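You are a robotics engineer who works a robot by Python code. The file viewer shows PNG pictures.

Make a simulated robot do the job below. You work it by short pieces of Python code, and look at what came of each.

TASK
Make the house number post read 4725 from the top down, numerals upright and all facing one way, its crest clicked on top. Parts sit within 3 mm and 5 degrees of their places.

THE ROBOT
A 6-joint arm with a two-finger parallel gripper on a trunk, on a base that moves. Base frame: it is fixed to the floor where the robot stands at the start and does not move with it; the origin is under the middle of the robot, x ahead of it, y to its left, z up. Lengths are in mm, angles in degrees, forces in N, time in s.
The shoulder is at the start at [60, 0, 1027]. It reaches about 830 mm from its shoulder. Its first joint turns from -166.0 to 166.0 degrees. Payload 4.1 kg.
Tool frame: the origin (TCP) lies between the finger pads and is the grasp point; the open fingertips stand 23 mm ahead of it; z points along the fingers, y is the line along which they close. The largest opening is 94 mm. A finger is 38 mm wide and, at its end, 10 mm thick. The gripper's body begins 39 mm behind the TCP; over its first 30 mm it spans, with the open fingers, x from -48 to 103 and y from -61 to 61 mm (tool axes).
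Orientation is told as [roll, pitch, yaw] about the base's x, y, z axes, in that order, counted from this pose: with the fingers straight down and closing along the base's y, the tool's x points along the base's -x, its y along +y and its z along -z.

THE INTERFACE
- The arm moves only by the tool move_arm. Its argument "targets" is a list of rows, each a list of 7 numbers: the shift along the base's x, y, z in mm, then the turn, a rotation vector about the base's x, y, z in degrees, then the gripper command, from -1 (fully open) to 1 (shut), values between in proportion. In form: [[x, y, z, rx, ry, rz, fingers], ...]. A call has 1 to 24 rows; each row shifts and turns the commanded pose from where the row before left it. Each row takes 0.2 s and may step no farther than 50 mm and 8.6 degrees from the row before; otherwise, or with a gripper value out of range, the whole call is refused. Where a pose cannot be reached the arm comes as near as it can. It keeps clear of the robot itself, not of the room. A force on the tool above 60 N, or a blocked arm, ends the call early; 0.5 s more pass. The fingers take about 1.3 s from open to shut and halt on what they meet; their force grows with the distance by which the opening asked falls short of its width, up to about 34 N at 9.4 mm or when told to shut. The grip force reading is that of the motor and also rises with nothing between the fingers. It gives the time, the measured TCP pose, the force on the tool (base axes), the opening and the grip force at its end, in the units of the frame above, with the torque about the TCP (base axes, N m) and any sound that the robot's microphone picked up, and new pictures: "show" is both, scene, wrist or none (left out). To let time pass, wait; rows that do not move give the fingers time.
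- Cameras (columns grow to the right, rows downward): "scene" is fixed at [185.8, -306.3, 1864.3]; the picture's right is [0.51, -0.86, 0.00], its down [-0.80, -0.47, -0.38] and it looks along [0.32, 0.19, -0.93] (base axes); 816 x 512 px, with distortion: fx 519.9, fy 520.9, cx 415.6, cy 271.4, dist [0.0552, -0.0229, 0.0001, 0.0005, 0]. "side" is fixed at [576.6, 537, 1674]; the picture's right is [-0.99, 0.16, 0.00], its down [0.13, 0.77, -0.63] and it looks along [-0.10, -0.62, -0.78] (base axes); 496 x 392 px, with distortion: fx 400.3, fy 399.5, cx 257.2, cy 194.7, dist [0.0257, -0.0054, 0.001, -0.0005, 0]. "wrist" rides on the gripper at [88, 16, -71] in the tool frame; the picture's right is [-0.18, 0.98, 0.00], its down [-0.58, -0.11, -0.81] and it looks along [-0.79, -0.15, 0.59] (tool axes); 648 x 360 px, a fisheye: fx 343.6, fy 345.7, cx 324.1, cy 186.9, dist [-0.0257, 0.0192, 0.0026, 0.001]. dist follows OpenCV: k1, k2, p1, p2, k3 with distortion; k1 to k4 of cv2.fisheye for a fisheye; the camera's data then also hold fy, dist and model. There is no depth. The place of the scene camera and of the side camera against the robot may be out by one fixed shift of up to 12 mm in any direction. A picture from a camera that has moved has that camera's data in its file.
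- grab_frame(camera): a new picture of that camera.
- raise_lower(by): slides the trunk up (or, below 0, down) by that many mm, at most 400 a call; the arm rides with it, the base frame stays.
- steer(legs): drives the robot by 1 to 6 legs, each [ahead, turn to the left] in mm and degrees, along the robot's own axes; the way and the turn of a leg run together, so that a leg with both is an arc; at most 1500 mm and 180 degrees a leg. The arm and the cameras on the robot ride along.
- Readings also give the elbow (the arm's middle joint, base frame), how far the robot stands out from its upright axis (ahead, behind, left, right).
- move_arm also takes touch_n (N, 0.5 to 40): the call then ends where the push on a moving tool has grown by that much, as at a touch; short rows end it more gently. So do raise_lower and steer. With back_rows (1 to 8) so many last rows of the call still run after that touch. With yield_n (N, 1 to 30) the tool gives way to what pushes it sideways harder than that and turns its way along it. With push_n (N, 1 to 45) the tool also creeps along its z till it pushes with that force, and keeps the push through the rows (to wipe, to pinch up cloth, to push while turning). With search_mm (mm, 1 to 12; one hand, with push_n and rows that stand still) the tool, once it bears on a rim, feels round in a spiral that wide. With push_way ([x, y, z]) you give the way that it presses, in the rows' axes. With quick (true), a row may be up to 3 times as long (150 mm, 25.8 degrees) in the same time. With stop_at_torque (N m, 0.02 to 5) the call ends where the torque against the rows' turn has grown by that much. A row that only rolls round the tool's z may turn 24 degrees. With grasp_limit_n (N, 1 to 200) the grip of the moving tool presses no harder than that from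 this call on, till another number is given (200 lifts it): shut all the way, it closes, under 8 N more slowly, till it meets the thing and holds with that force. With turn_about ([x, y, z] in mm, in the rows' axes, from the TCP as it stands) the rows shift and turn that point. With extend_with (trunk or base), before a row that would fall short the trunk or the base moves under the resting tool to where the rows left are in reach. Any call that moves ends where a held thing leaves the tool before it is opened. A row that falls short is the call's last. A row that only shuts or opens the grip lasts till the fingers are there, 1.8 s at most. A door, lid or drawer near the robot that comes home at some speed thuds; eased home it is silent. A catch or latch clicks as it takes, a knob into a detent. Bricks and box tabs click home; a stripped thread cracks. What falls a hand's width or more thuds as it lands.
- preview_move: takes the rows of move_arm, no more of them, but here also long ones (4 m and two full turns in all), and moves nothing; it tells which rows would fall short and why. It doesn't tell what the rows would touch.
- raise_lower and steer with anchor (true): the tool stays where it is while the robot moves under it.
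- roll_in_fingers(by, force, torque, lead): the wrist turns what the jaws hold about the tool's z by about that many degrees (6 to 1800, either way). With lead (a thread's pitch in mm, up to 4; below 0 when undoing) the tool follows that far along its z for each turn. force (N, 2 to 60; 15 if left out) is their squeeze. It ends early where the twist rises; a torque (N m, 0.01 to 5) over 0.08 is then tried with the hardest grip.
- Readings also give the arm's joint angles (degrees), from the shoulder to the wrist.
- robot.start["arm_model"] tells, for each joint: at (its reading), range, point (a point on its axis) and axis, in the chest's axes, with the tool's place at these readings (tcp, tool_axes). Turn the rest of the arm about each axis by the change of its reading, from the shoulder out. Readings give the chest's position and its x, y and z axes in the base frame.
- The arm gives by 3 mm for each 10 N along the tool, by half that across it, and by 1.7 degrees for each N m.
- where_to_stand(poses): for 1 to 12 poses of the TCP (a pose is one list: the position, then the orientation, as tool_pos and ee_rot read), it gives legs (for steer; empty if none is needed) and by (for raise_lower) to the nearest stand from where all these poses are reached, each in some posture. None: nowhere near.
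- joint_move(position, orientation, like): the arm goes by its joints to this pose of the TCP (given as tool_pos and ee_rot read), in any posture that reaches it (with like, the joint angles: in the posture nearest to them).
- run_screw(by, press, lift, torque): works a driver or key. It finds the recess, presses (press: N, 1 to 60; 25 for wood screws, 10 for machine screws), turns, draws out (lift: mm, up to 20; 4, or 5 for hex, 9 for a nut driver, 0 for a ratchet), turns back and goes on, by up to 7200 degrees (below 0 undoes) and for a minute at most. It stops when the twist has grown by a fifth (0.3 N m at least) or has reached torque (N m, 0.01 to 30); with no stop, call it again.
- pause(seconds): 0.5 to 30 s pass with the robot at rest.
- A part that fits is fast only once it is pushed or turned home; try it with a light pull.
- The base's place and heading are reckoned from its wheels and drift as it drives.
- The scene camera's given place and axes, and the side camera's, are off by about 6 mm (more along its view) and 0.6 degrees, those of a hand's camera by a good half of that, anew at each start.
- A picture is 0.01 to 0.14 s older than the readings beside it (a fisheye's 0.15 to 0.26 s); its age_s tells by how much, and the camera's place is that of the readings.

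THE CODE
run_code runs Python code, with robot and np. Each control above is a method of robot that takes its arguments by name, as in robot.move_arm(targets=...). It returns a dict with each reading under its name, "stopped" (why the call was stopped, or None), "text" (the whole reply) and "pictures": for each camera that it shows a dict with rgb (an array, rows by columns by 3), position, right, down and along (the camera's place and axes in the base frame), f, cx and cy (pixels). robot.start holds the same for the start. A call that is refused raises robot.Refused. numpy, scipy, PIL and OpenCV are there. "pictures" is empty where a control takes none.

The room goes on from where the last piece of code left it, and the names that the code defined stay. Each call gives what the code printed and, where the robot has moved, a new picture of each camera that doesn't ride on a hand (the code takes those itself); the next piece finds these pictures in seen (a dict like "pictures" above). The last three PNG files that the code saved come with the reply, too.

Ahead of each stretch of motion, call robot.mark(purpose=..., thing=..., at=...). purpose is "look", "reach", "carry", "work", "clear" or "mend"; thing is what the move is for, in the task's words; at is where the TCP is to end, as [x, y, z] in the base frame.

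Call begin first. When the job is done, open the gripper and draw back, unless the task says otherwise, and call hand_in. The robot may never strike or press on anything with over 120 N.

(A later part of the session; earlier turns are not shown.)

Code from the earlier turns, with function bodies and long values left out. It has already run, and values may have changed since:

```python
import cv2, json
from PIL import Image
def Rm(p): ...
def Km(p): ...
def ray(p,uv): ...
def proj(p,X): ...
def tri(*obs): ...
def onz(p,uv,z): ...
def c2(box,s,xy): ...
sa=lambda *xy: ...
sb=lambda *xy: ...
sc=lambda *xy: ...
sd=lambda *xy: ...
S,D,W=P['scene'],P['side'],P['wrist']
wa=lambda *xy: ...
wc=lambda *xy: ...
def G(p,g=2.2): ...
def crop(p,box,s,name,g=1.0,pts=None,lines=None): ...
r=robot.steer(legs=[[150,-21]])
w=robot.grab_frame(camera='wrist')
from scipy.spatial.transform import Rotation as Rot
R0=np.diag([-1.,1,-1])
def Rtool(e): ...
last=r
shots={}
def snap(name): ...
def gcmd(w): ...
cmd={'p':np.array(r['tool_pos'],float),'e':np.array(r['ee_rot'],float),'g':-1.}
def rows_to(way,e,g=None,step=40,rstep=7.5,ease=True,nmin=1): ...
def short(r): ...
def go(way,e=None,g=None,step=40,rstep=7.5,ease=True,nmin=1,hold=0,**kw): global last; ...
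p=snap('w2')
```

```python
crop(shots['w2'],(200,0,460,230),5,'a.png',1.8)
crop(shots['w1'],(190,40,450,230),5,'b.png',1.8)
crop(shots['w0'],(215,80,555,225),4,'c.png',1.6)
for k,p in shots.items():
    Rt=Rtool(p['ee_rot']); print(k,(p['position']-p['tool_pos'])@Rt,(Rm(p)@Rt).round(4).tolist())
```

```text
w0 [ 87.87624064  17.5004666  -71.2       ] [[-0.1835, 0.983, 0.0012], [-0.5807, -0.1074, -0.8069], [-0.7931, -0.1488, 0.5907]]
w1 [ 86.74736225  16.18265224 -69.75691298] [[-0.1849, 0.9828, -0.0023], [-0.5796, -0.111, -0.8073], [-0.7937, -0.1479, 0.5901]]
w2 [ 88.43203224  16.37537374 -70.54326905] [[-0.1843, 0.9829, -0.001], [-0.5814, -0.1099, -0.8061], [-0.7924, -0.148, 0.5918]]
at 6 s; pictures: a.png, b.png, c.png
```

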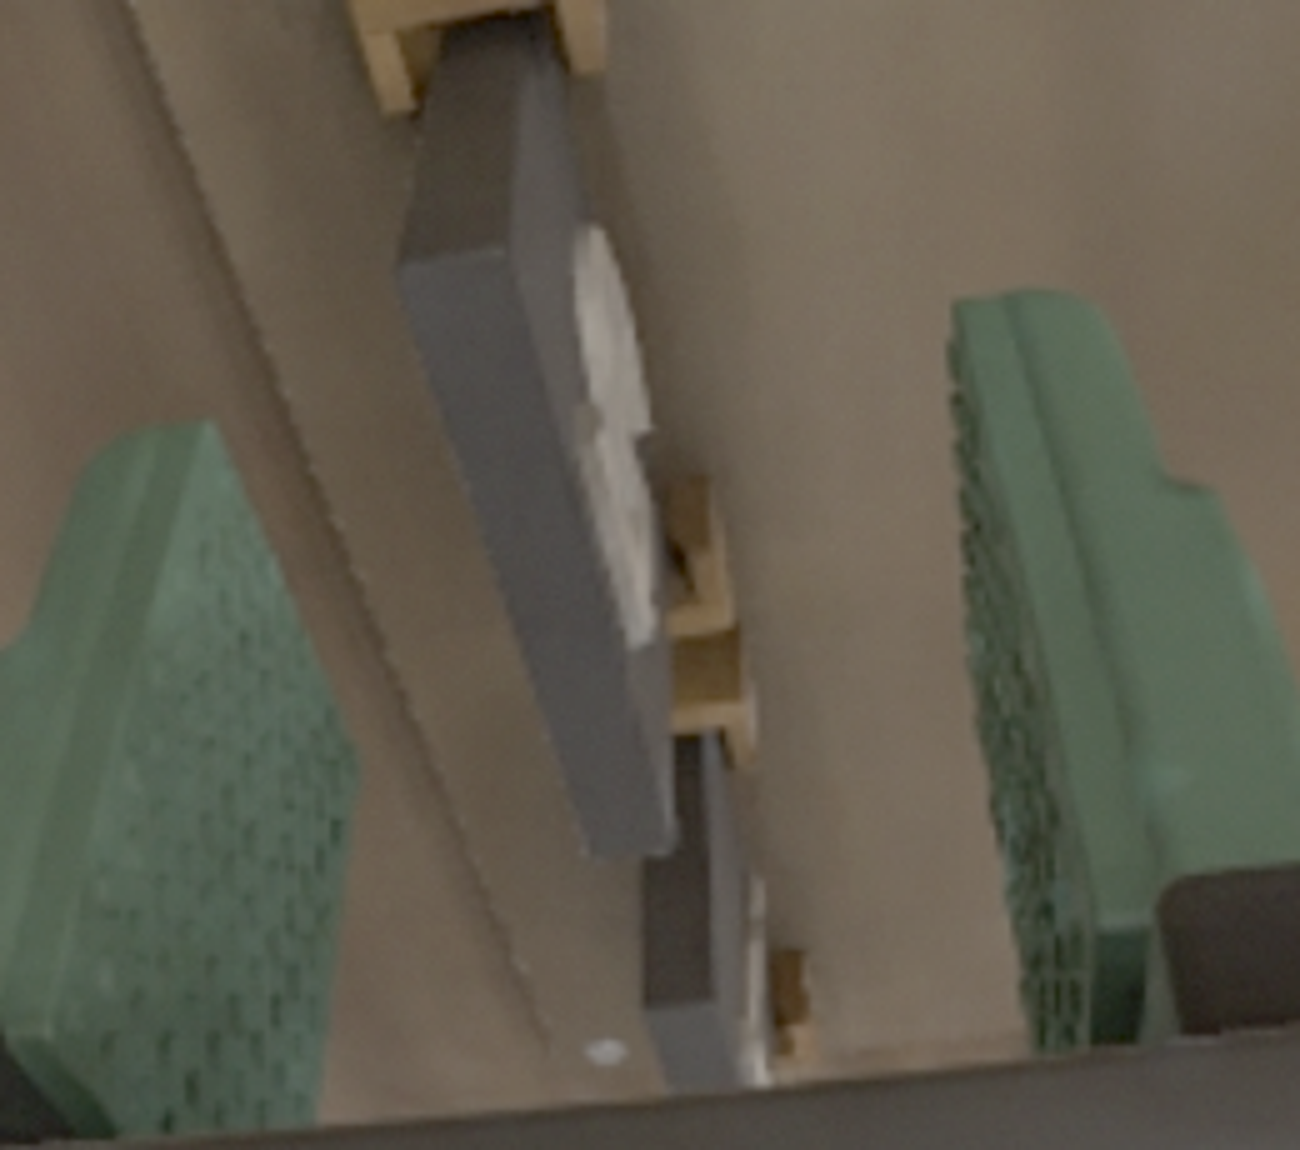

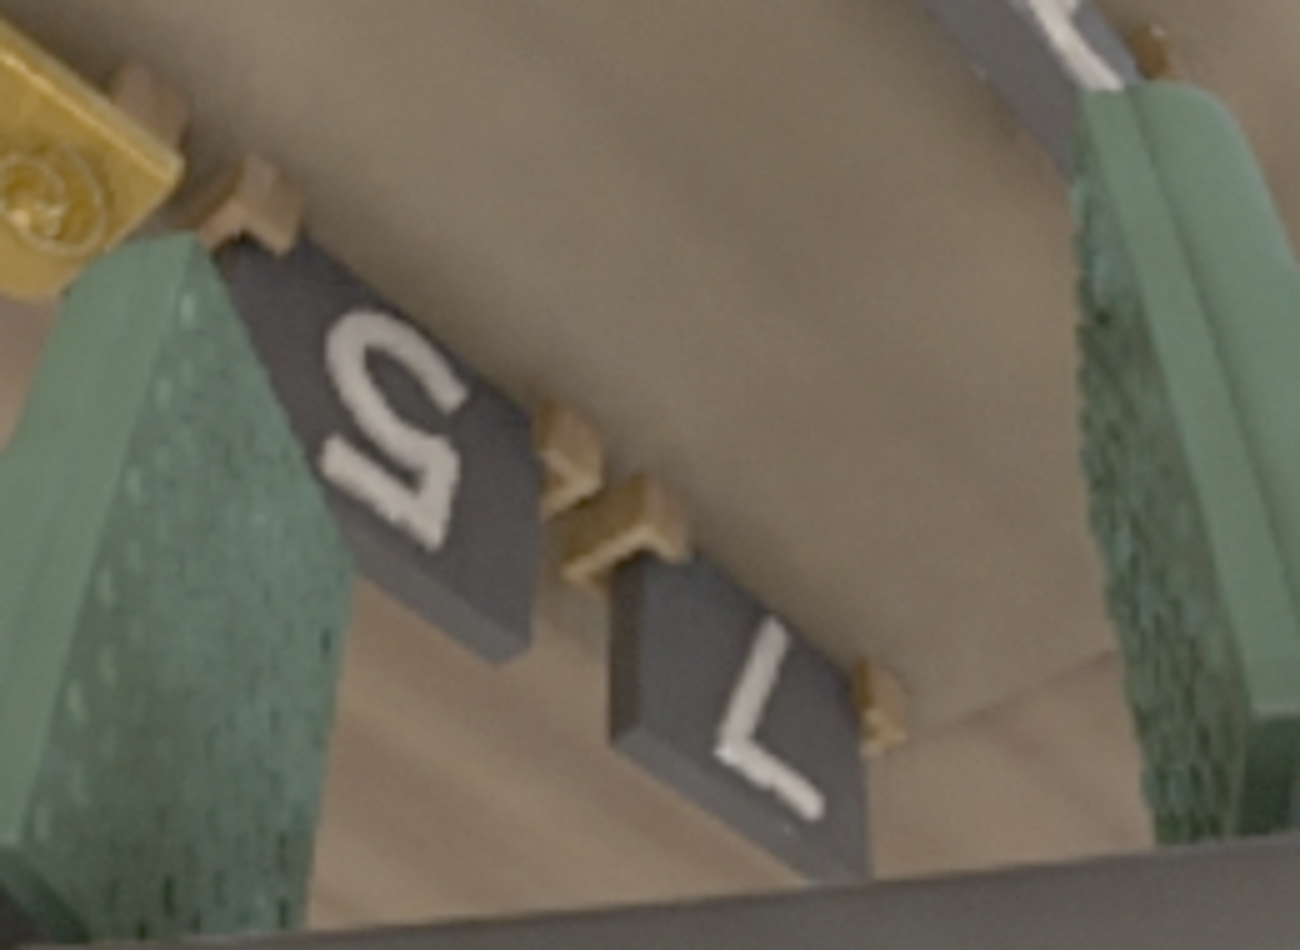

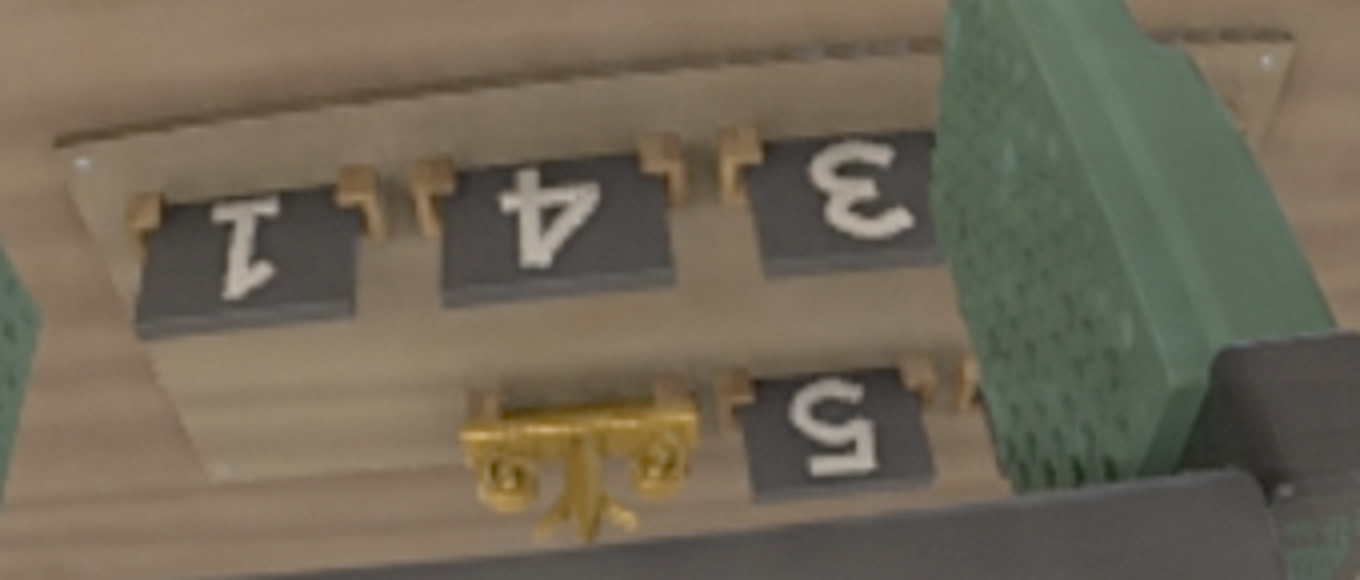

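```python
from scipy.optimize import least_squares
shots['S']=S; shots['D']=D; shots['W']=dict(W,tool_pos=np.array(robot.start['tool_pos']),ee_rot=np.array(robot.start['ee_rot']))
CAMR=np.mean([Rm(p)@Rtool(p['ee_rot']) for k,p in shots.items() if k[0] in 'wW'],axis=0); u_,_,v_=np.linalg.svd(CAMR); CAMR=u_@v_
CAMP=np.array([88,16.3,-70.8])
par={}; pri={}
def addp(n,v,s): par[n]=np.array(v,float); pri[n]=(np.array(v,float),np.array(s,float))
addp('mount',[0]*6,[2.2]*3+[.3]*3); addp('cS',[0]*6,[9]*3+[.6]*3); addp('cD',[0]*6,[9]*3+[.6]*3); addp('drift',[0,0,0],[4,4,.5])
addp('tile',[80,12,805],[20,20,30])
for n,c in {'5':(504,-456),'7':(545,-358),'2':(416,-304),'3':(375,-402),'4':(333,-502),'1':(291,-600)}.items(): addp('t'+n,[*c,67],[30,30,2])
for n,c in {'sBL':(604,-314),'sFL':(419,-237),'sBR':(428,-729),'sFR':(246,-656)}.items(): addp(n,c,[30,30])
addp('sz',[741],[30])
addp('fT',[18,0,22],[2,1,2]); addp('fP',[18,0,-22],[2,1,6]); addp('fF',[-18,0,22],[2,1,2])
def cam(k,q):
    p=dict(shots[k])
    if k[0] in 'SD':
        c=q['c'+k[0]]; R=Rm(p)@Rot.from_rotvec(c[3:],degrees=True).as_matrix().T; pos=p['position']+c[:3]
    else:
        R=Rm(p); Rt=CAMR.T@R   # rows: tool axes in base
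        pos=p['position']+q['mount'][:3]@Rt
        R=CAMR@Rot.from_rotvec(q['mount'][3:],degrees=True).as_matrix().T@Rt
        if 'n'+k in q:
            c=q['n'+k]; pos=pos+c[:3]; R=R@Rot.from_rotvec(c[3:],degrees=True).as_matrix().T
        if k=='W':
            Z=Rot.from_euler('z',q['drift'][2],degrees=True).as_matrix(); pos=Z@pos+np.r_[q['drift'][:2],0]; R=R@Z.T
    p['position']=pos; p['right'],p['down'],p['along']=R; return p
def toolcam(q):
    p=dict(shots['w1']); p['position']=CAMP+q['mount'][:3]; p['right'],p['down'],p['along']=CAMR@Rot.from_rotvec(q['mount'][3:],degrees=True).as_matrix().T; return p
def un(a): a=np.radians(a); return np.array([np.cos(a),np.sin(a),0]),np.array([np.sin(a),-np.cos(a),0])
def TC(n,su,sn):
    def f(q):
        t=q['t'+n]; u,nn=un(t[2]); return np.array([t[0],t[1],q['tile'][2]])+su*u*q['tile'][0]/2+sn*nn*q['tile'][1]/2
    f.n=f't{n}{su,sn}'; return f
def SC(n):
    f=lambda q:np.r_[q[n],q['sz']]; f.n=n; return f
def FG(n,s,w):
    f=lambda q:np.array([q[n][0],s*(w/2+q[n][1]),q[n][2]]); f.n=f'{n}{s,w}'; return f
O=[]
a2=lambda *xy:c2((200,0),5,xy); a1=lambda *xy:c2((190,40),5,xy); a0=lambda *xy:c2((215,80),4,xy); se=lambda *xy:c2((490,305),8,xy)
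O+=[('w2',TC('5',-1,1),a2(398,266),.4),('w2',TC('5',-1,-1),a2(508,250),.5),('w2',TC('5',1,1),a2(586,857),.4),('w2',TC('5',1,-1),a2(672,850),.5),
 ('w2',TC('7',-1,1),a2(644,1009),.4),('w2',TC('7',-1,-1),a2(714,1001),.5),('w2',SC('sBL'),a2(606,1051),.3),
 ('w2',TC('3',-1,1),wa(1176,60),.7),('w2',TC('3',-1,-1),wa(1201,61),.7),('w2',TC('3',1,1),wa(1097,290),.7),('w2',TC('3',1,-1),wa(1120,288),.7),('w2',TC('2',-1,1),wa(1069,351),.7),('w2',TC('2',-1,-1),wa(1090,349),.7),
 ('w1',TC('5',1,-1),a1(529,642),.5),('w1',TC('5',1,1),a1(498,667),.4),('w1',TC('7',-1,1),a1(610,745),.4),('w1',TC('7',-1,-1),a1(636,727),.5),('w1',SC('sFL'),wa(983,250),.4),
 ('w0',SC('sFR'),a0(82,163),.3),('w0',SC('sFL'),a0(1267,63),.3),('w0',SC('sBR'),a0(221,470),.5),('w0',TC('4',-1,1),a0(443,308),.5),('w0',TC('4',1,1),a0(675,284),.5),('w0',TC('5',-1,1),a0(754,503),.5),('w0',TC('5',1,1),a0(933,483),.5),('w0',TC('3',-1,1),a0(768,279),.5),('w0',TC('1',-1,1),a0(137,338),.5),('w0',TC('1',1,1),a0(354,316),.5),
 ('W',SC('sFL'),wc(772,169),.4),('W',SC('sFR'),wa(313,199),.5),('W',TC('2',1,1),wc(726,333),.6),('W',TC('2',-1,1),wc(535,308),.6),('W',TC('3',1,1),wc(458,294),.6),('W',TC('3',-1,1),wc(241,266),.6),('W',TC('4',1,1),wc(155,251),.6),
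 ('S',TC('7',1,1),se(190,120),.5),('S',TC('7',-1,1),se(395,362),.5),('S',TC('5',1,1),se(468,453),.5),('S',TC('5',-1,1),se(686,712),.5),('S',SC('sBL'),se(176,75),.25),('S',SC('sFL'),sa(109,386),.25),('S',SC('sBR'),sa(1214,1012),.25),
 ('S',TC('2',1,1),sa(208,345),.6),('S',TC('4',1,1),sa(566,797),.6),('S',TC('4',-1,1),sa(710,990),.6),
 ('D',SC('sBL'),sc(182,828),.3),('D',SC('sFL'),sc(685,916),.3),('D',SC('sBR'),sc(483,140),.3),('D',SC('sFR'),sc(898,204),.3),
 ('T',FG('fT',-1,50),a2(212,421),.6),('T',FG('fT',1,50),a2(953,300),.6),('T',FG('fP',-1,50),a2(52,1035),.8),('T',FG('fP',1,50),a2(1097,930),.8),('T',FG('fF',-1,50),a2(360,765),1.5),
 ('T',FG('fT',-1,60),a1(195,232),.6),('T',FG('fT',1,60),a1(1081,92),.6),('T',FG('fP',-1,60),a1(22,845),.8),('T',FG('fP',1,60),a1(1252,712),.8),('T',FG('fF',-1,60),a1(356,570),1.5),
 ('T',FG('fT',-1,94),wa(378,193),1),('T',FG('fT',1,94),wa(908,111),1),('T',FG('fF',-1,94),wa(451,320),1.5),('T',FG('fF',1,94),wa(894,266),2)]
for k in ['w0','w1','w2']: addp('n'+k,[0]*6,[.4]*3+[.08]*3)
# post
addp('post',[702,208,71,1016,760],[30,30,10,30,30]); addp('rail',[95,24,15],[10,10,10])
def RC(su,sn,inner=0,top=1):
    def f(q):
        t=q['post']; u,nn=un(t[2]); return np.array([t[0],t[1],t[3] if top else t[4]])+su*u*(q['rail'][0]/2-inner*q['rail'][2])+sn*nn*q['rail'][1]/2
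    f.n=f'rail{su,sn,inner,top}'; return f
O+=[('S',RC(1,-1),sb(218,148),.6),('D',RC(1,-1),sd(328,572),.6),('S',RC(1,1),sb(276,108),.6),('D',RC(1,1),sd(218,560),.6),('S',RC(-1,-1),sb(388,318),.6),('D',RC(-1,-1),sd(468,163),.6),('S',RC(-1,1),sb(444,288),.6),('D',RC(-1,1),sd(366,153),.6),
 ('D',RC(-1,1,1),sd(346,205),.7),('D',RC(1,-1,1),sd(346,512),.7),('S',RC(-1,-1,1),sb(364,296),.7),('S',RC(1,1,1),sb(297,130),.7),
 ('D',RC(-1,-1,1,0),sd(604,642),1),('S',RC(1,-1,1,0),sb(358,592),1),('D',RC(1,-1,0,0),sd(518,938),1),('S',RC(-1,-1,0,0),sb(474,726),1)]
def solve(verbose=True,show=()):
    names=list(par); sizes=[len(par[n]) for n in names]; idx=np.r_[0,np.cumsum(sizes)]
    unp=lambda x:{n:x[idx[i]:idx[i+1]] for i,n in enumerate(names)}
    def res(x):
        q=unp(x); cams={k:(toolcam(q) if k=='T' else cam(k,q)) for k in set(o[0] for o in O)}
        out=np.zeros((len(O),2))
        for k,c in cams.items():
            ii=[i for i,o in enumerate(O) if o[0]==k]
            out[ii]=(proj(c,[O[i][1](q) for i in ii]).reshape(-1,2)-np.array([O[i][2] for i in ii]))/np.array([O[i][3] for i in ii])[:,None]
        return np.r_[out.ravel(),np.concatenate([(q[n]-pri[n][0])/pri[n][1] for n in names])]
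    s=least_squares(res,np.concatenate([par[n] for n in names]),loss='soft_l1',f_scale=2.)
    q=unp(s.x); sd_=unp(np.sqrt(np.diag(np.linalg.inv(s.jac.T@s.jac)))); par.update({n:q[n].copy() for n in names})
    print('cost',s.cost,len(O))
    for n in names:
        if (verbose and n[0]!='n') or n in show: print(n,q[n].round(2),'+-',sd_[n].round(2))
    for o,e in zip(O,s.fun[:2*len(O)].reshape(-1,2)):
        if np.abs(e).max()>2: print('  out',o[0],o[1].n,(e*o[3]).round(1))
np.set_printoptions(suppress=True,linewidth=170)
solve()
```

```text
cost 43.46924360463949 79
mount [-6.04 -0.28 -1.51  0.21  0.17  0.28] +- [1.02 0.35 1.39 0.1  0.13 0.13]
cS [ 2.85  0.13  7.94 -0.17 -0.21  0.24] +- [5.08 4.74 3.54 0.24 0.26 0.17]
cD [-2.28  1.1  -1.5  -0.2   0.1   0.18] +- [4.2  3.93 4.94 0.16 0.22 0.18]
drift [ 1.87 -0.68  0.21] +- [1.64 1.45 0.18]
tile [ 79.07   9.1  806.93] +- [0.38 0.2  1.64]
t5 [ 514.06 -458.91   66.84] +- [0.65 0.83 0.25]
t7 [ 556.63 -357.32   67.36] +- [0.89 0.96 0.79]
t2 [ 426.84 -303.66   68.27] +- [0.81 1.   0.79]
t3 [ 384.54 -404.55   67.42] +- [0.78 0.79 0.41]
t4 [ 342.2  -506.58   67.45] +- [0.97 0.87 0.77]
t1 [ 299.56 -608.28   66.8 ] +- [1.2  1.17 0.93]
sBL [ 607.69 -313.74] +- [1.   1.15]
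sFL [ 422.24 -237.78] +- [0.77 0.95]
sBR [ 433.28 -730.49] +- [1.36 1.64]
sFR [ 248.76 -651.89] +- [1.19 1.33]
sz [747.63] +- [1.9]
fT [18.49  0.68 23.74] +- [1.04 0.33 1.44]
fP [ 18.73   0.46 -27.23] +- [1.07 0.38 1.38]
fF [-17.18   0.13  22.52] +- [1.42 0.64 1.47]
post [ 702.54  209.3    71.31 1024.15  770.75] +- [2.16 2.46 0.46 2.65 4.19]
rail [94.6  23.46 13.22] +- [1.   0.7  0.82]
  out w2 t5(1, 1) [0.9 0.4]
  out w1 t7(-1, -1) [ 1.3 -0.5]
  out w0 t5(1, 1) [0.2 1.1]
at 6 s; pictures: none, as the robot has not moved
```

```python
robot.mark(purpose='reach',thing='numeral tile 5',at=[514,-459,806])
go([[514.1,-458.9,842],[514.1,-458.9,806]],[0,0,67.1],gcmd(32),step=25)
snap('w3')
go([cmd['p']],None,1.0)
snap('w4')
crop(shots['w3'],(170,0,470,240),4,'a.png',1.8); crop(shots['w4'],(170,0,470,240),4,'b.png',1.8)
```

```text
time: 7.0 | tool_pos: [513.5, -460.0, 805.4] | ee_rot: [0.2, 0.0, 67.0] | force: [-0.9, 0.0, -0.1] | ft_torque: [0.0, 0.0, 0.0] | width: 31.8 | gripper_force: 0.0 | joint angles: [32.1, 49.3, 0.0, 87.4, -0.1, 43.4, -119.5] | joints allow a turn about the tool's z of: [290.0, -50.0] | trunk travel left (down, up): [-457.0, 133.0]
time: 8.0 | tool_pos: [513.2, -459.8, 805.2] | ee_rot: [0.3, -0.1, 67.4] | force: [-1.1, 1.3, -0.7] | mean force: [-0.3, 0.2, 0.27] | ft_torque: [0.0, 0.04, 0.04] | width: 12.1 | gripper_force: 34.2 | joint angles: [32.1, 49.4, 0.0, 87.4, -0.2, 43.4, -120.0] | joints allow a turn about the tool's z of: [290.0, -50.0] | trunk travel left (down, up): [-457.0, 133.0]
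at 8 s; pictures: scene, side, a.png, b.png
```

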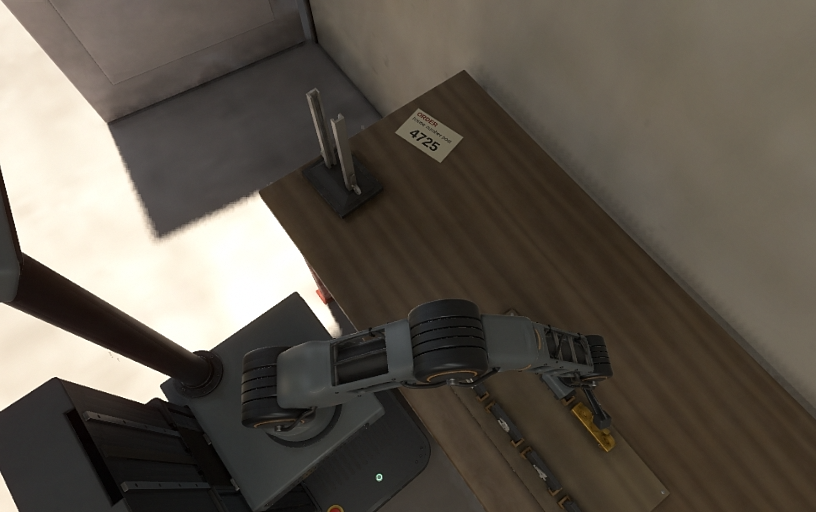

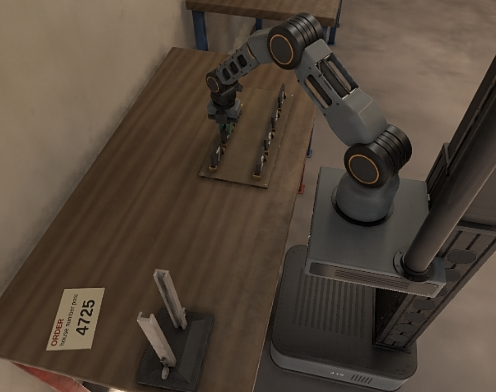

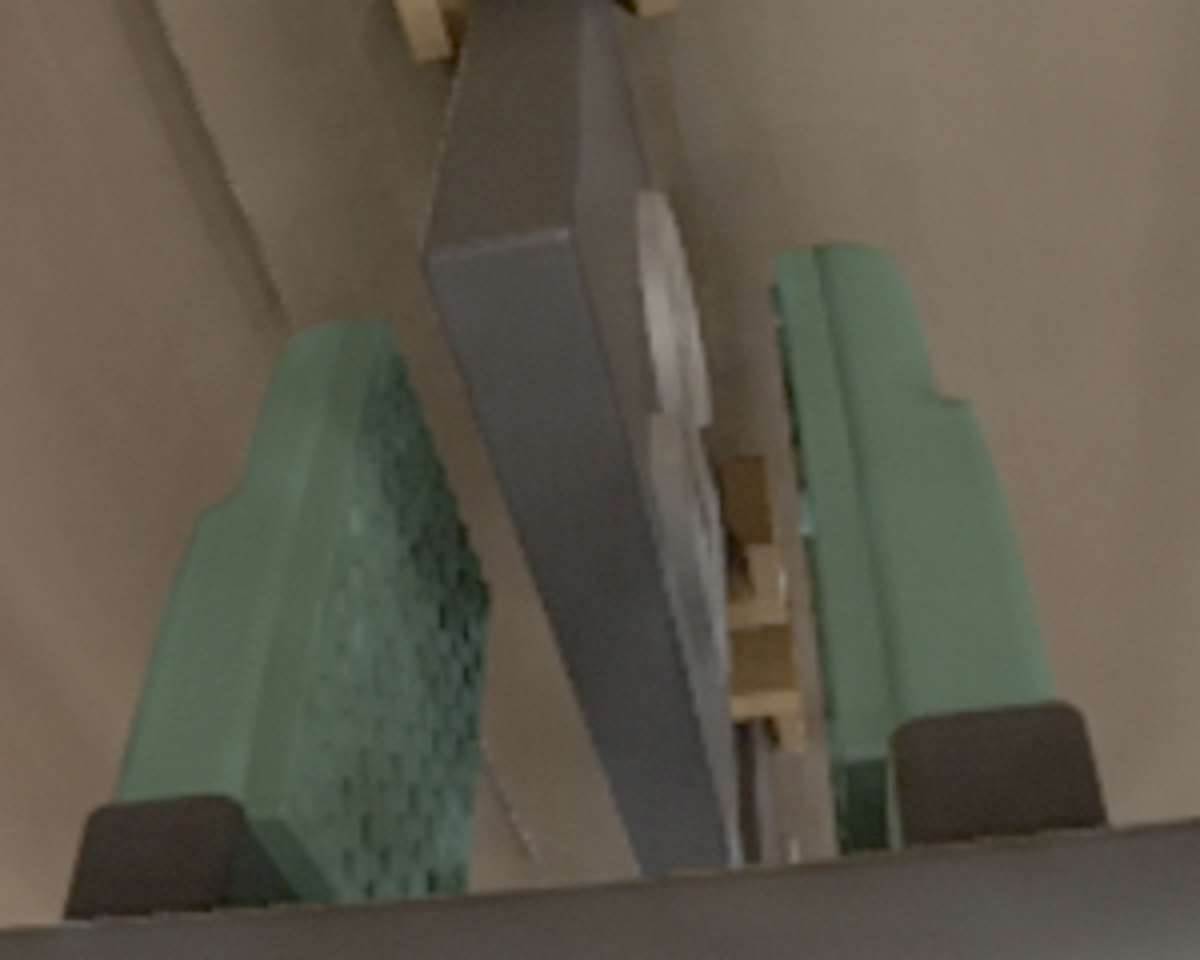

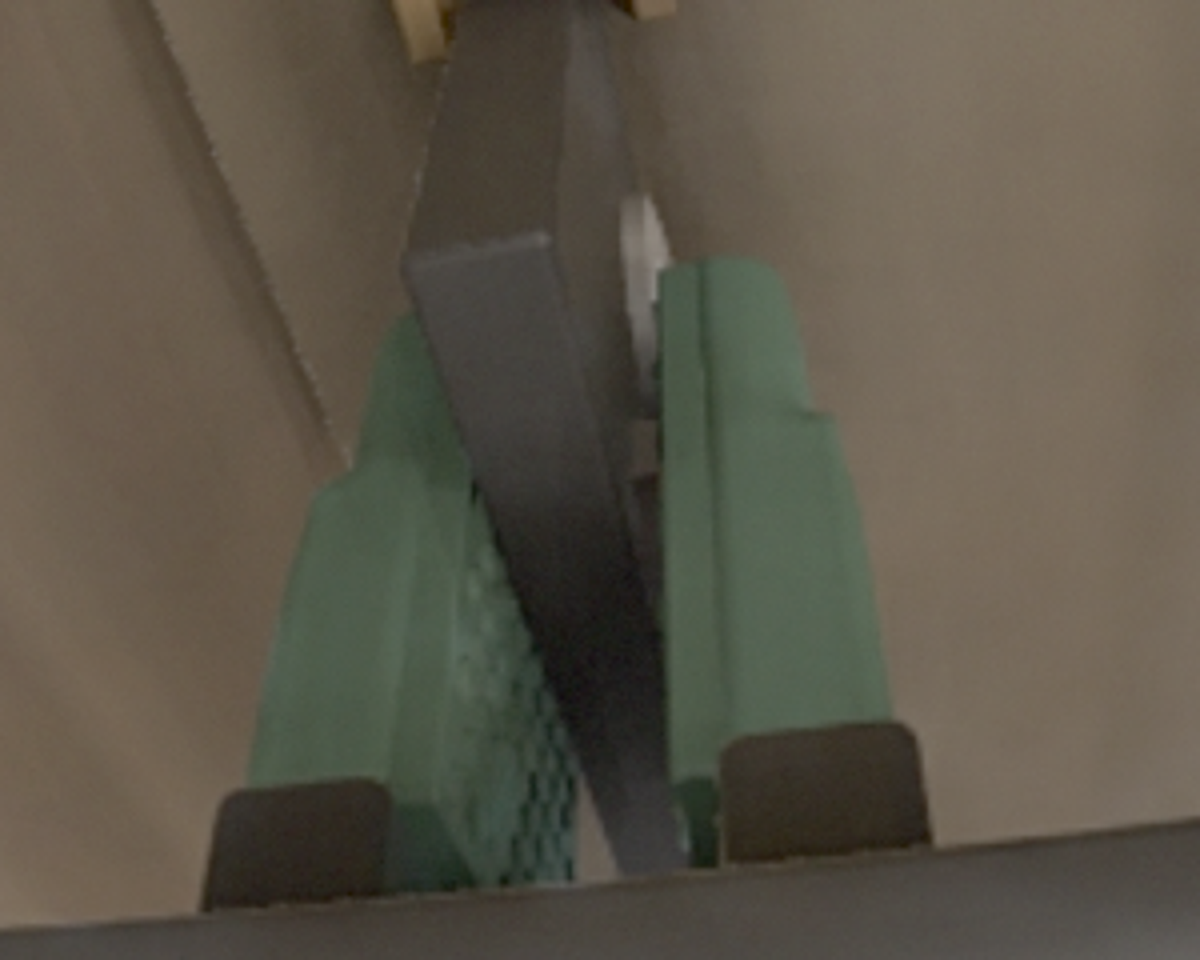

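```python
a3=lambda *xy:c2((170,0),4,xy)
for k in ['w3']: addp('n'+k,[0]*6,[.4]*3+[.08]*3)
O+=[('w3',TC('5',-1,1),a3(424,263),.6),('w3',TC('5',-1,-1),a3(571,234),.6),('T',FG('fT',1,32),a3(777,253),.6),('T',FG('fP',1,32),a3(836,762),.8),('T',FG('fP',-1,32),a3(286,820),.8),('T',FG('fF',-1,32),a3(491,590),1.5),
 ('T',FG('fT',1,12.1),a3(661,270),.8),('T',FG('fP',1,12.1),a3(674,780),1)]
solve(False,('mount','tile','t5','post','fT','fP'))
tc=toolcam(par)
def on_plane(p,uv,ax,val):
    d=ray(p,uv); return p['position']+d*(val-p['position'][ax])/d[ax]
zt=805.3-par['tile'][2]
print('held near corners',on_plane(tc,a3(403,266),2,zt),on_plane(tc,a3(551,237),2,zt),'far edge',on_plane(tc,a3(620,873),2,zt),'low',on_plane(tc,a3(459,0),0,39.5),on_plane(tc,a3(571,10),0,39.5))
def virt(pos,e):
    p=dict(tc); Rt=Rtool(e); p['position']=np.array(pos)+Rt@tc['position']; p['right'],p['down'],p['along']=Rm(tc)@Rt.T; return p
C=np.r_[par['post'][:2],0]; u,n=un(par['post'][2])
im=G(shots['w4'],1.4).copy()
for (du,dn,z,col) in [(-130,-120,1080,(255,0,0)),(-45,-60,1098,(0,255,0)),(-25,0,1098,(0,0,255))]:
    p=virt(C+du*u+dn*n+[0,0,z],[0,0,71.3])
    for su in (-1,1):
        q=proj(p,[RC(su,-1,1)(par),RC(su,-1)(par),RC(su,1)(par),RC(su,1,1)(par)]); cv2.polylines(im,[q.round().astype(np.int32)],False,col,1)
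        q=proj(p,np.linspace(RC(su,-1)(par),RC(su,-1,0,0)(par),10)); cv2.polylines(im,[q.round().astype(np.int32)],False,col,1)
Image.fromarray(im).resize((1296,720)).save('a.png')
```

```text
cost 49.27567548035741 87
mount [-5.64  0.04 -2.    0.26  0.15  0.32] +- [0.98 0.28 1.41 0.09 0.12 0.12]
tile [ 79.13   9.12 807.41] +- [0.37 0.16 1.6 ]
t5 [ 513.99 -459.13   66.82] +- [0.55 0.79 0.24]
fT [18.15  1.04 24.27] +- [0.99 0.2  1.43]
fP [ 18.44   0.76 -27.38] +- [0.99 0.22 1.41]
post [ 702.7   209.41   71.3  1024.77  771.27] +- [2.11 2.43 0.46 2.63 4.16]
  out w2 t5(1, 1) [1.  0.4]
  out w1 t7(-1, -1) [ 1.3 -0.4]
  out w0 t5(1, 1) [0.2 1. ]
held near corners [39.04023556 -5.65219251 -2.10679671] [39.14737157  3.66836133 -2.10679671] far edge [-32.31155291  -5.8415373   -2.10679671] low [39.5        -6.14910235 40.04766357] [39.5         3.87325363 32.5786122 ]
at 8 s; pictures: a.png
```

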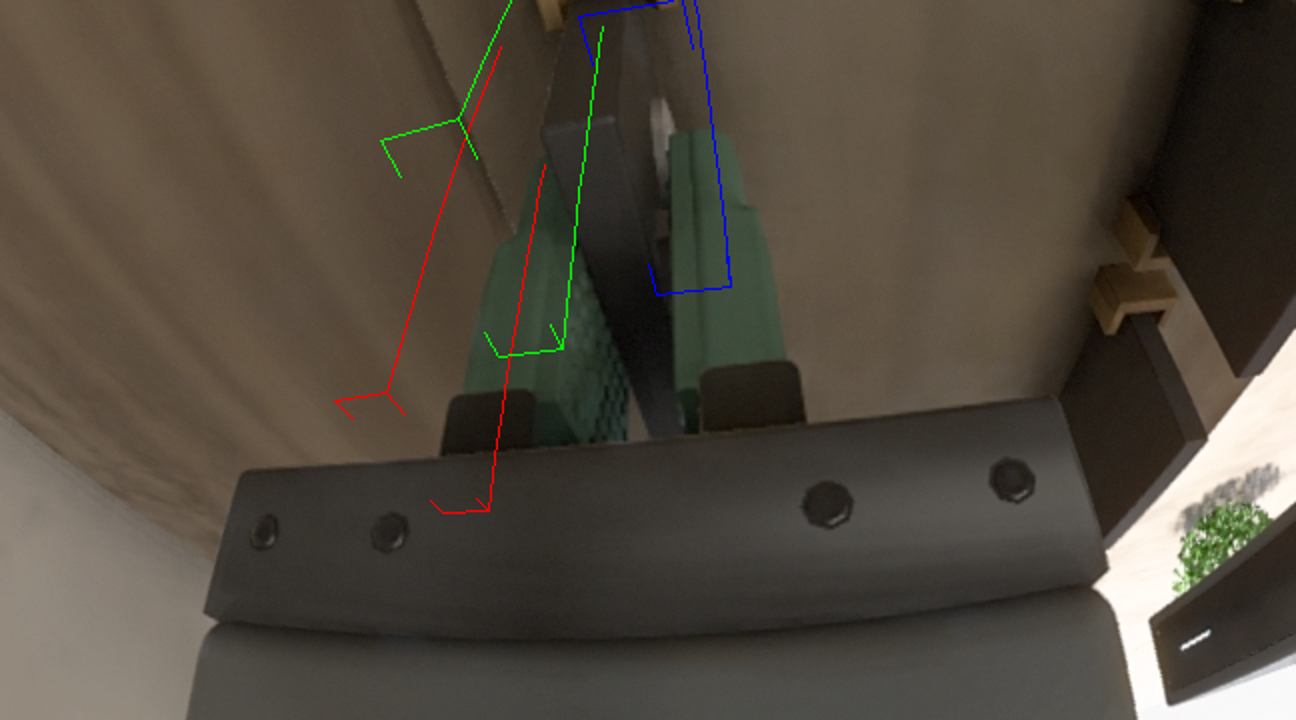

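```python
def PP(du,dn,z): return C+du*u+dn*n+np.array([0,0,z])
robot.mark(purpose='carry',thing='numeral tile 5',at=PP(0,0,992).tolist())
p0=cmd['p'].copy()
way=[p0+[0,0,110],PP(-420,-70,1060),PP(-55,-115,1097)]
print(robot.preview_move(targets=rows_to(way+[PP(0,0,1100)],[0,0,71.3],step=50)[:24])['text'])
go(way,[0,0,71.3],step=42)
p=snap('w5'); crop(p,(0,0,648,360),2,'a.png',1.3)
```

```text
every row is in reach
time: 12.4 | tool_pos: [575.4, 195.5, 1095.8] | ee_rot: [-0.1, 0.1, 71.3] | force: [0.5, 0.4, -2.1] | ft_torque: [-0.02, -0.01, -0.01] | width: 12.1 | gripper_force: 33.9 | joint angles: [-53.5, 14.0, 0.0, 90.2, -0.2, 75.9, -38.4] | joints allow a turn about the tool's z of: [210.0, -130.0] | trunk travel left (down, up): [-457.0, 133.0]
at 12 s; pictures: scene, side, a.png
```

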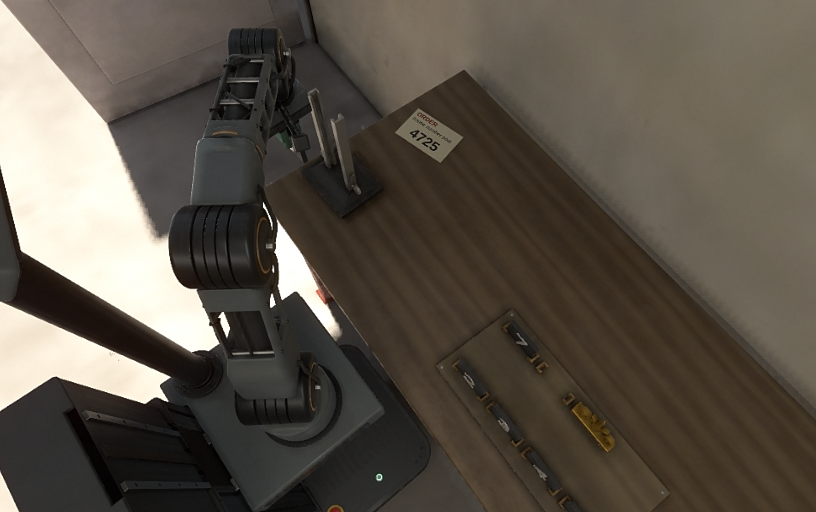

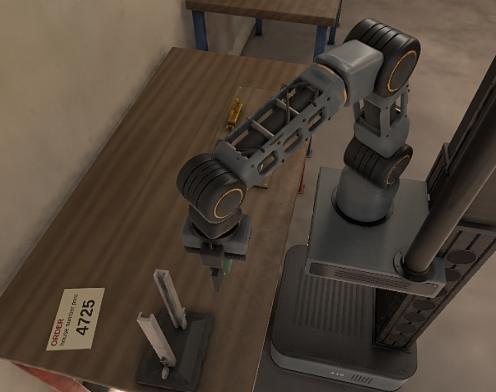

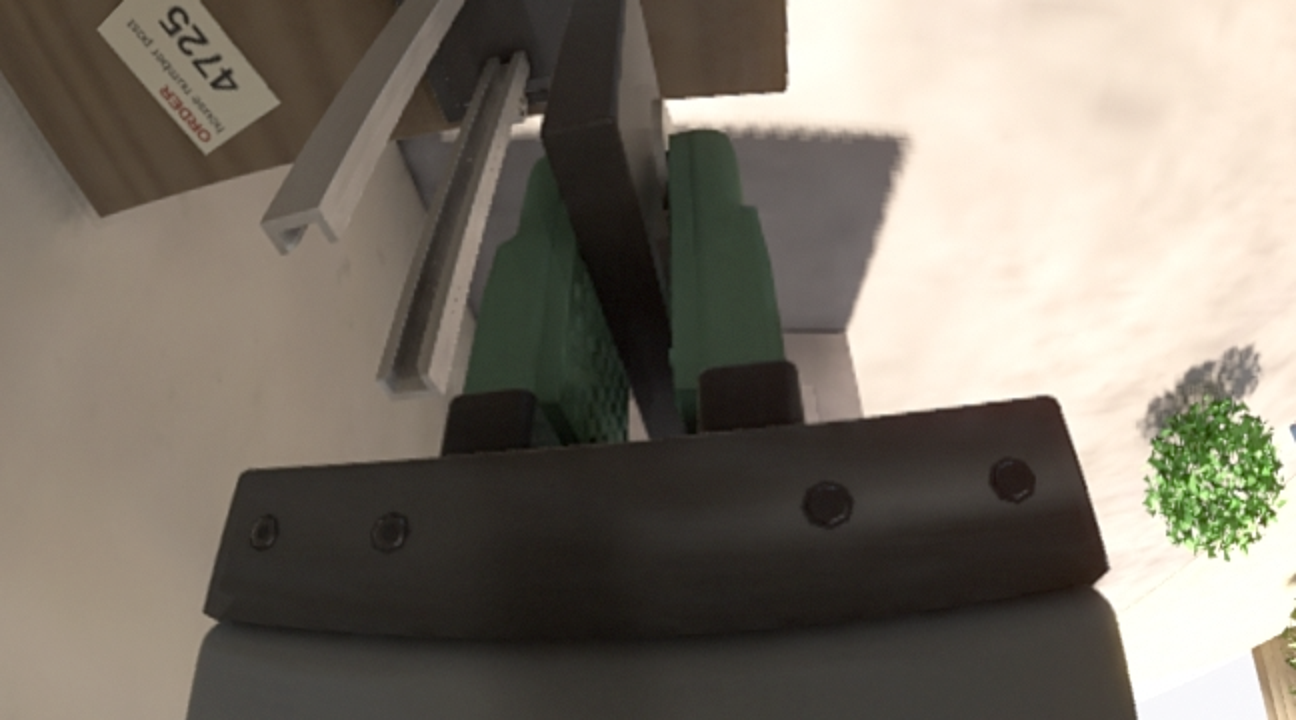

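```python
shots['S5']=seen['scene']; shots['D5']=seen['side']
def railpts(): return [RC(su,sn,i)(par) for su in (-1,1) for sn in (-1,1) for i in (0,1)]
crop(cam('w5',par),(120,90,240,210),10,'a.png',1.2,pts=railpts())
crop(cam('w5',par),(170,0,300,100),9,'b.png',1.5,pts=[RC(1,sn,1,0)(par) for sn in (-1,1)])
crop(cam('D5',par),(130,215,260,345),8,'c.png',1.5,pts=railpts())
```

```text
at 12 s; pictures: a.png, b.png, c.png
```

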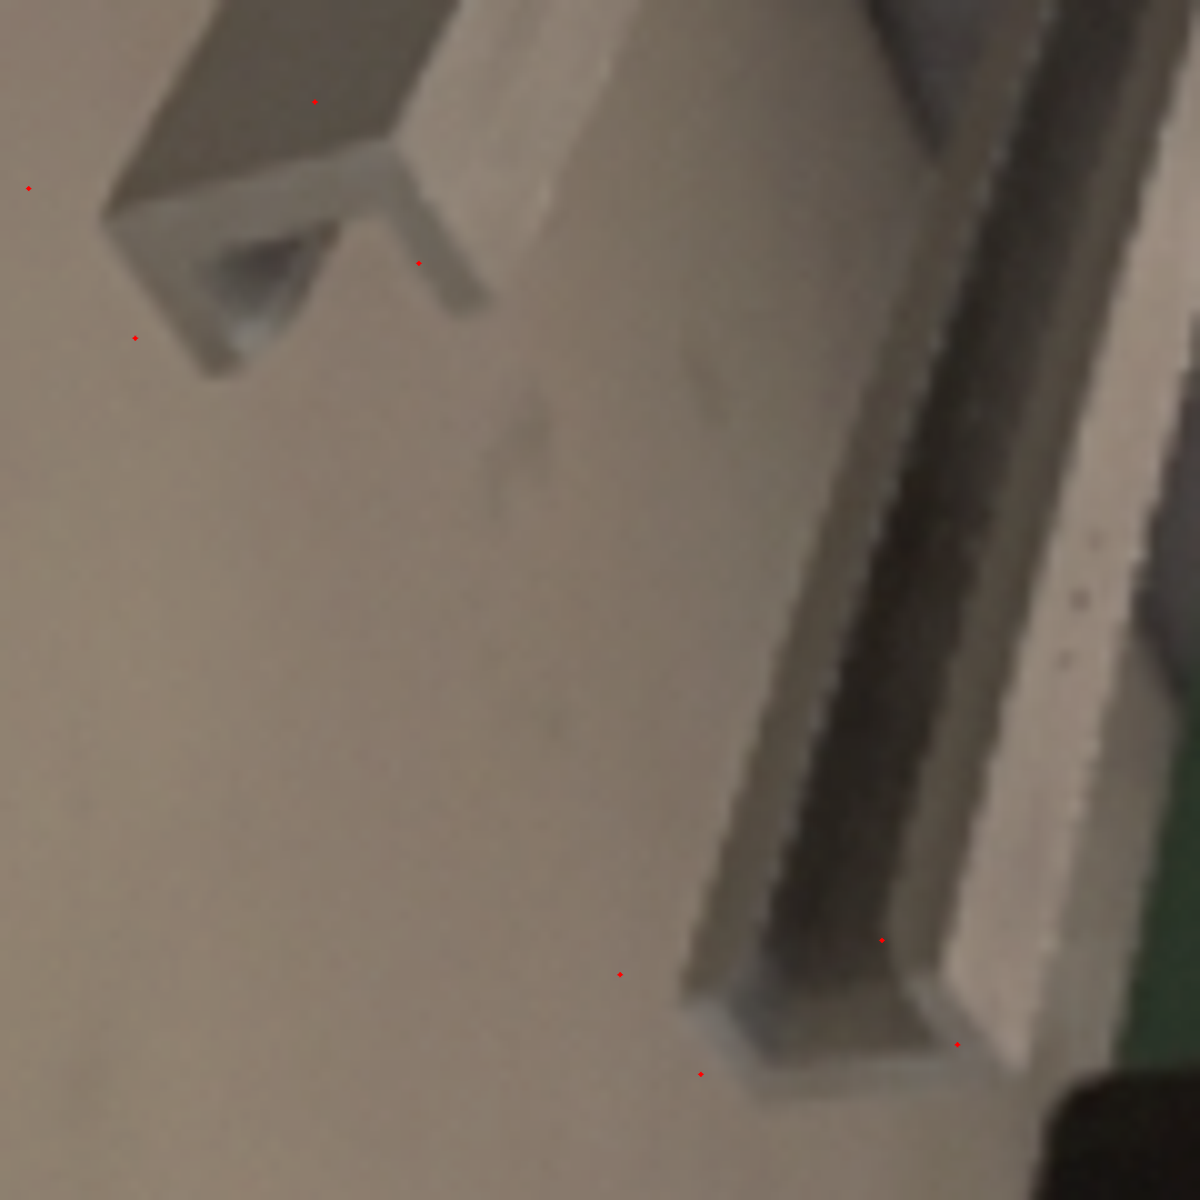

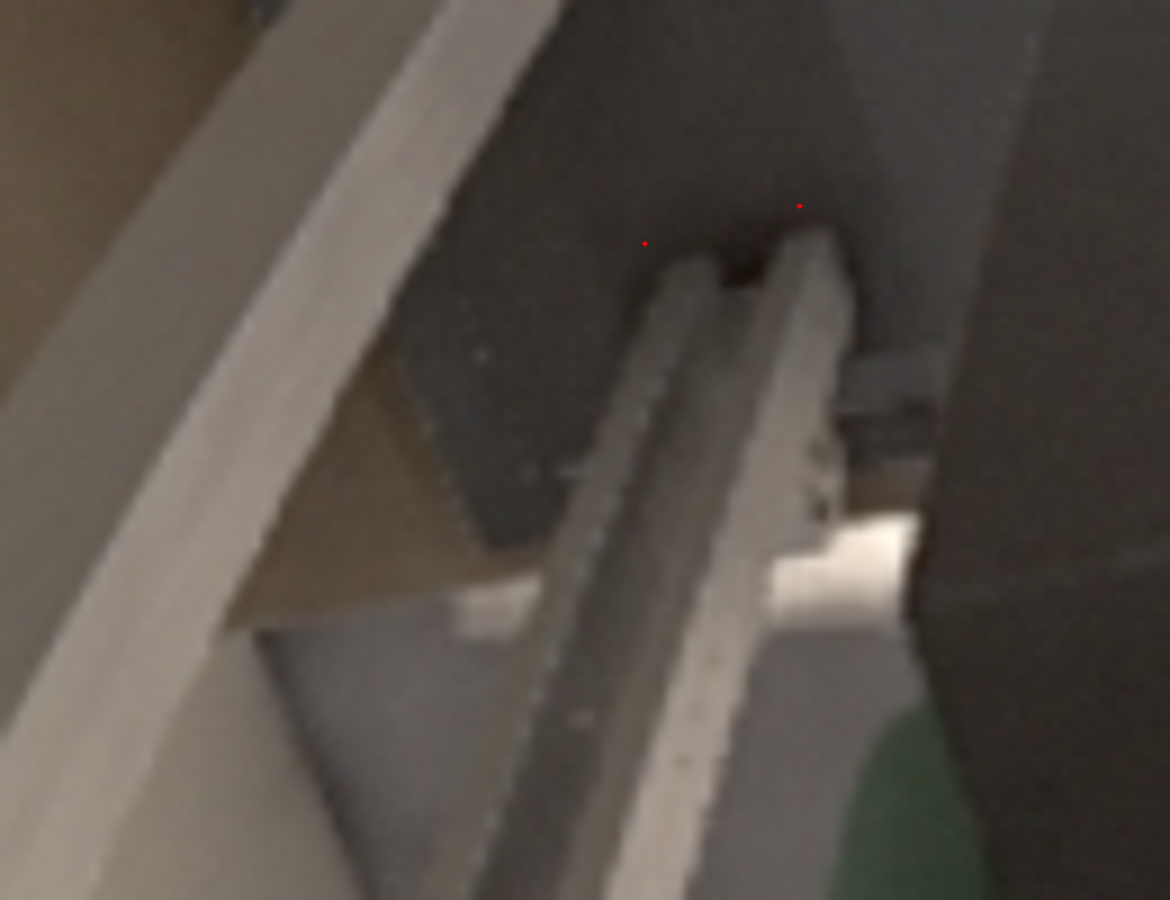

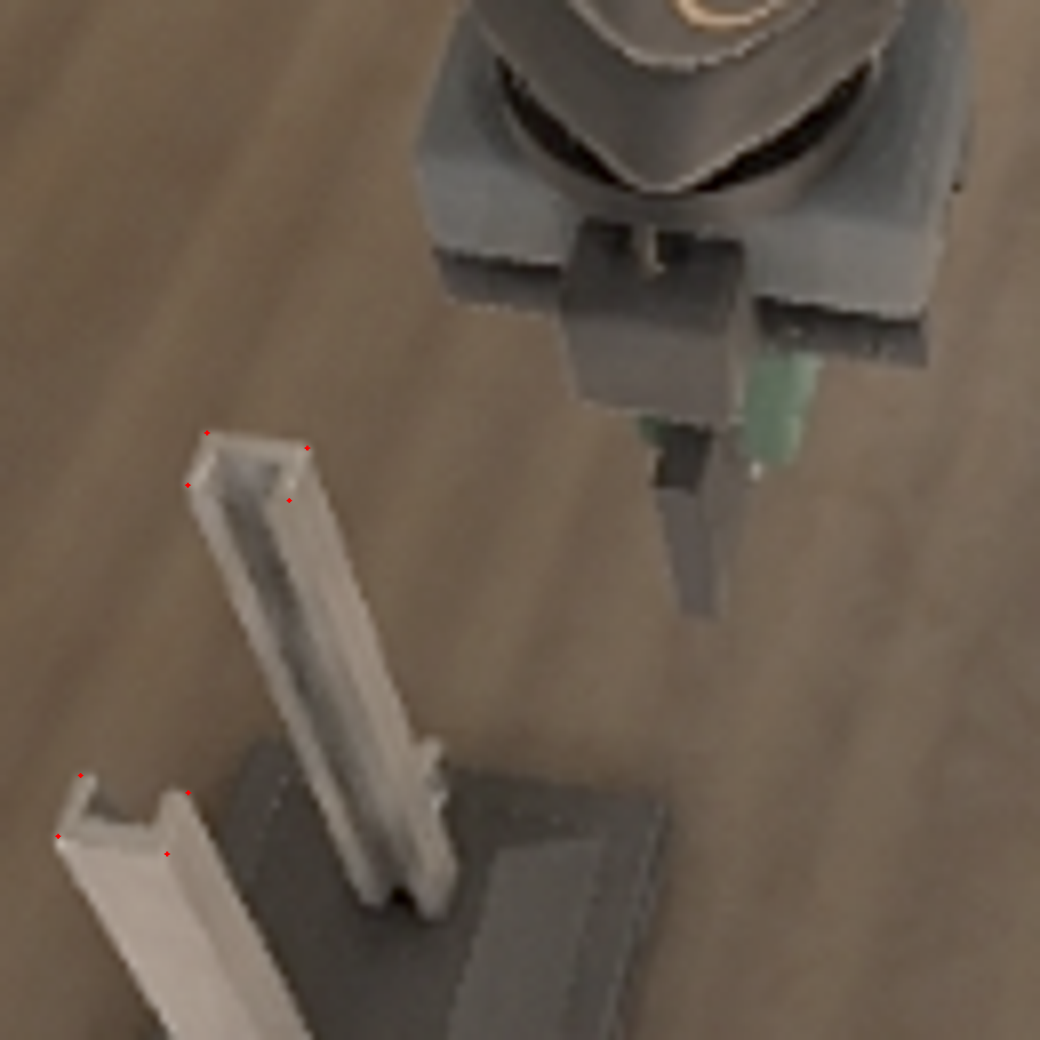

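```python
a5=lambda *xy:c2((120,90),10,xy); b5=lambda *xy:c2((170,0),9,xy); d5=lambda *xy:c2((130,215),8,xy)
addp('nw5',[0]*6,[.5]*3+[.1]*3)
O+=[('w5',RC(-1,1),a5(98,216),.4),('w5',RC(-1,-1),a5(393,137),.4),('w5',RC(-1,1,1),a5(207,384),.4),('w5',RC(-1,-1,1),a5(497,305),.5),
    ('w5',RC(1,1,1),a5(677,1001),.4),('w5',RC(1,-1,1),a5(938,970),.5),('w5',RC(1,1),a5(757,1104),.6),('w5',RC(1,-1),a5(1024,1076),.6),
    ('w5',RC(1,1,1,0),b5(672,258),1),('w5',RC(1,-1,1,0),b5(828,222),1)]
addp('hold5',[-.5,-1,-2],[1,1,1]); addp('th',[60],[5])
def HT(name,k,sx,sy,bot,ref=None):
    def f(q):
        X=q[name]+np.array([sx*q['tile'][0]/2,sy*q['tile'][1]/2,bot*q['th'][0]])
        if k=='T': return X
        c=cam(ref,q); t=toolcam(q); Rt=Rm(t).T@Rm(c); return c['position']+(X-t['position'])@Rt
    f.n=f'{name}{sx,sy,bot}'; return f
O+=[('T',HT('hold5','T',1,-1,0),a3(403,266),.6),('T',HT('hold5','T',1,1,0),a3(551,237),.6),
    ('D5',HT('hold5','D5',-1,-1,0,'w5'),d5(654,486),.4),('D5',HT('hold5','D5',-1,1,0,'w5'),d5(698,492),.4),('D5',HT('hold5','D5',-1,-1,1,'w5'),d5(681,613),.4),('D5',HT('hold5','D5',-1,1,1,'w5'),d5(718,619),.4)]
def FP(n):
    f=lambda q:q[n]; f.n=n; return f
crop(D,(35,275,115,360),10,'a.png',1.2); crop(shots['w5'],(35,0,155,115),8,'b.png',1.2)
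solve(False,('mount','tile','post','rail','hold5','th','cS','cD','sz','nw5'))
```

```text
cost 58.95450600724005 103
mount [-5.02  0.05 -2.81  0.31  0.18  0.25] +- [0.73 0.25 1.04 0.08 0.1  0.1 ]
cS [-3.39  0.38 12.1  -0.22 -0.45  0.47] +- [4.45 4.32 2.46 0.2  0.24 0.12]
cD [-7.97  3.51  2.45 -0.15  0.02  0.46] +- [1.93 1.98 4.49 0.13 0.17 0.11]
tile [ 79.54   9.27 807.38] +- [0.31 0.13 1.14]
sz [747.83] +- [1.26]
post [ 699.36  212.74   71.15 1027.04  774.9 ] +- [1.07 0.94 0.25 1.24 2.78]
rail [94.68 23.43 13.95] +- [0.65 0.29 0.27]
nw5 [ 0.23 -0.14 -0.04 -0.03  0.   -0.03] +- [0.5  0.5  0.49 0.09 0.09 0.1 ]
hold5 [-0.87 -1.31 -1.57] +- [0.69 0.27 0.89]
th [59.24] +- [1.56]
  out w2 t5(1, 1) [0.9 0.4]
  out w2 t3(-1, 1) [-1.5 -0.1]
  out w1 t7(-1, -1) [ 1.4 -0.4]
  out w0 t5(1, 1) [0.2 1.2]
  out S t4(-1, 1) [-0.4 -1.2]
at 12 s; pictures: a.png, b.png
```

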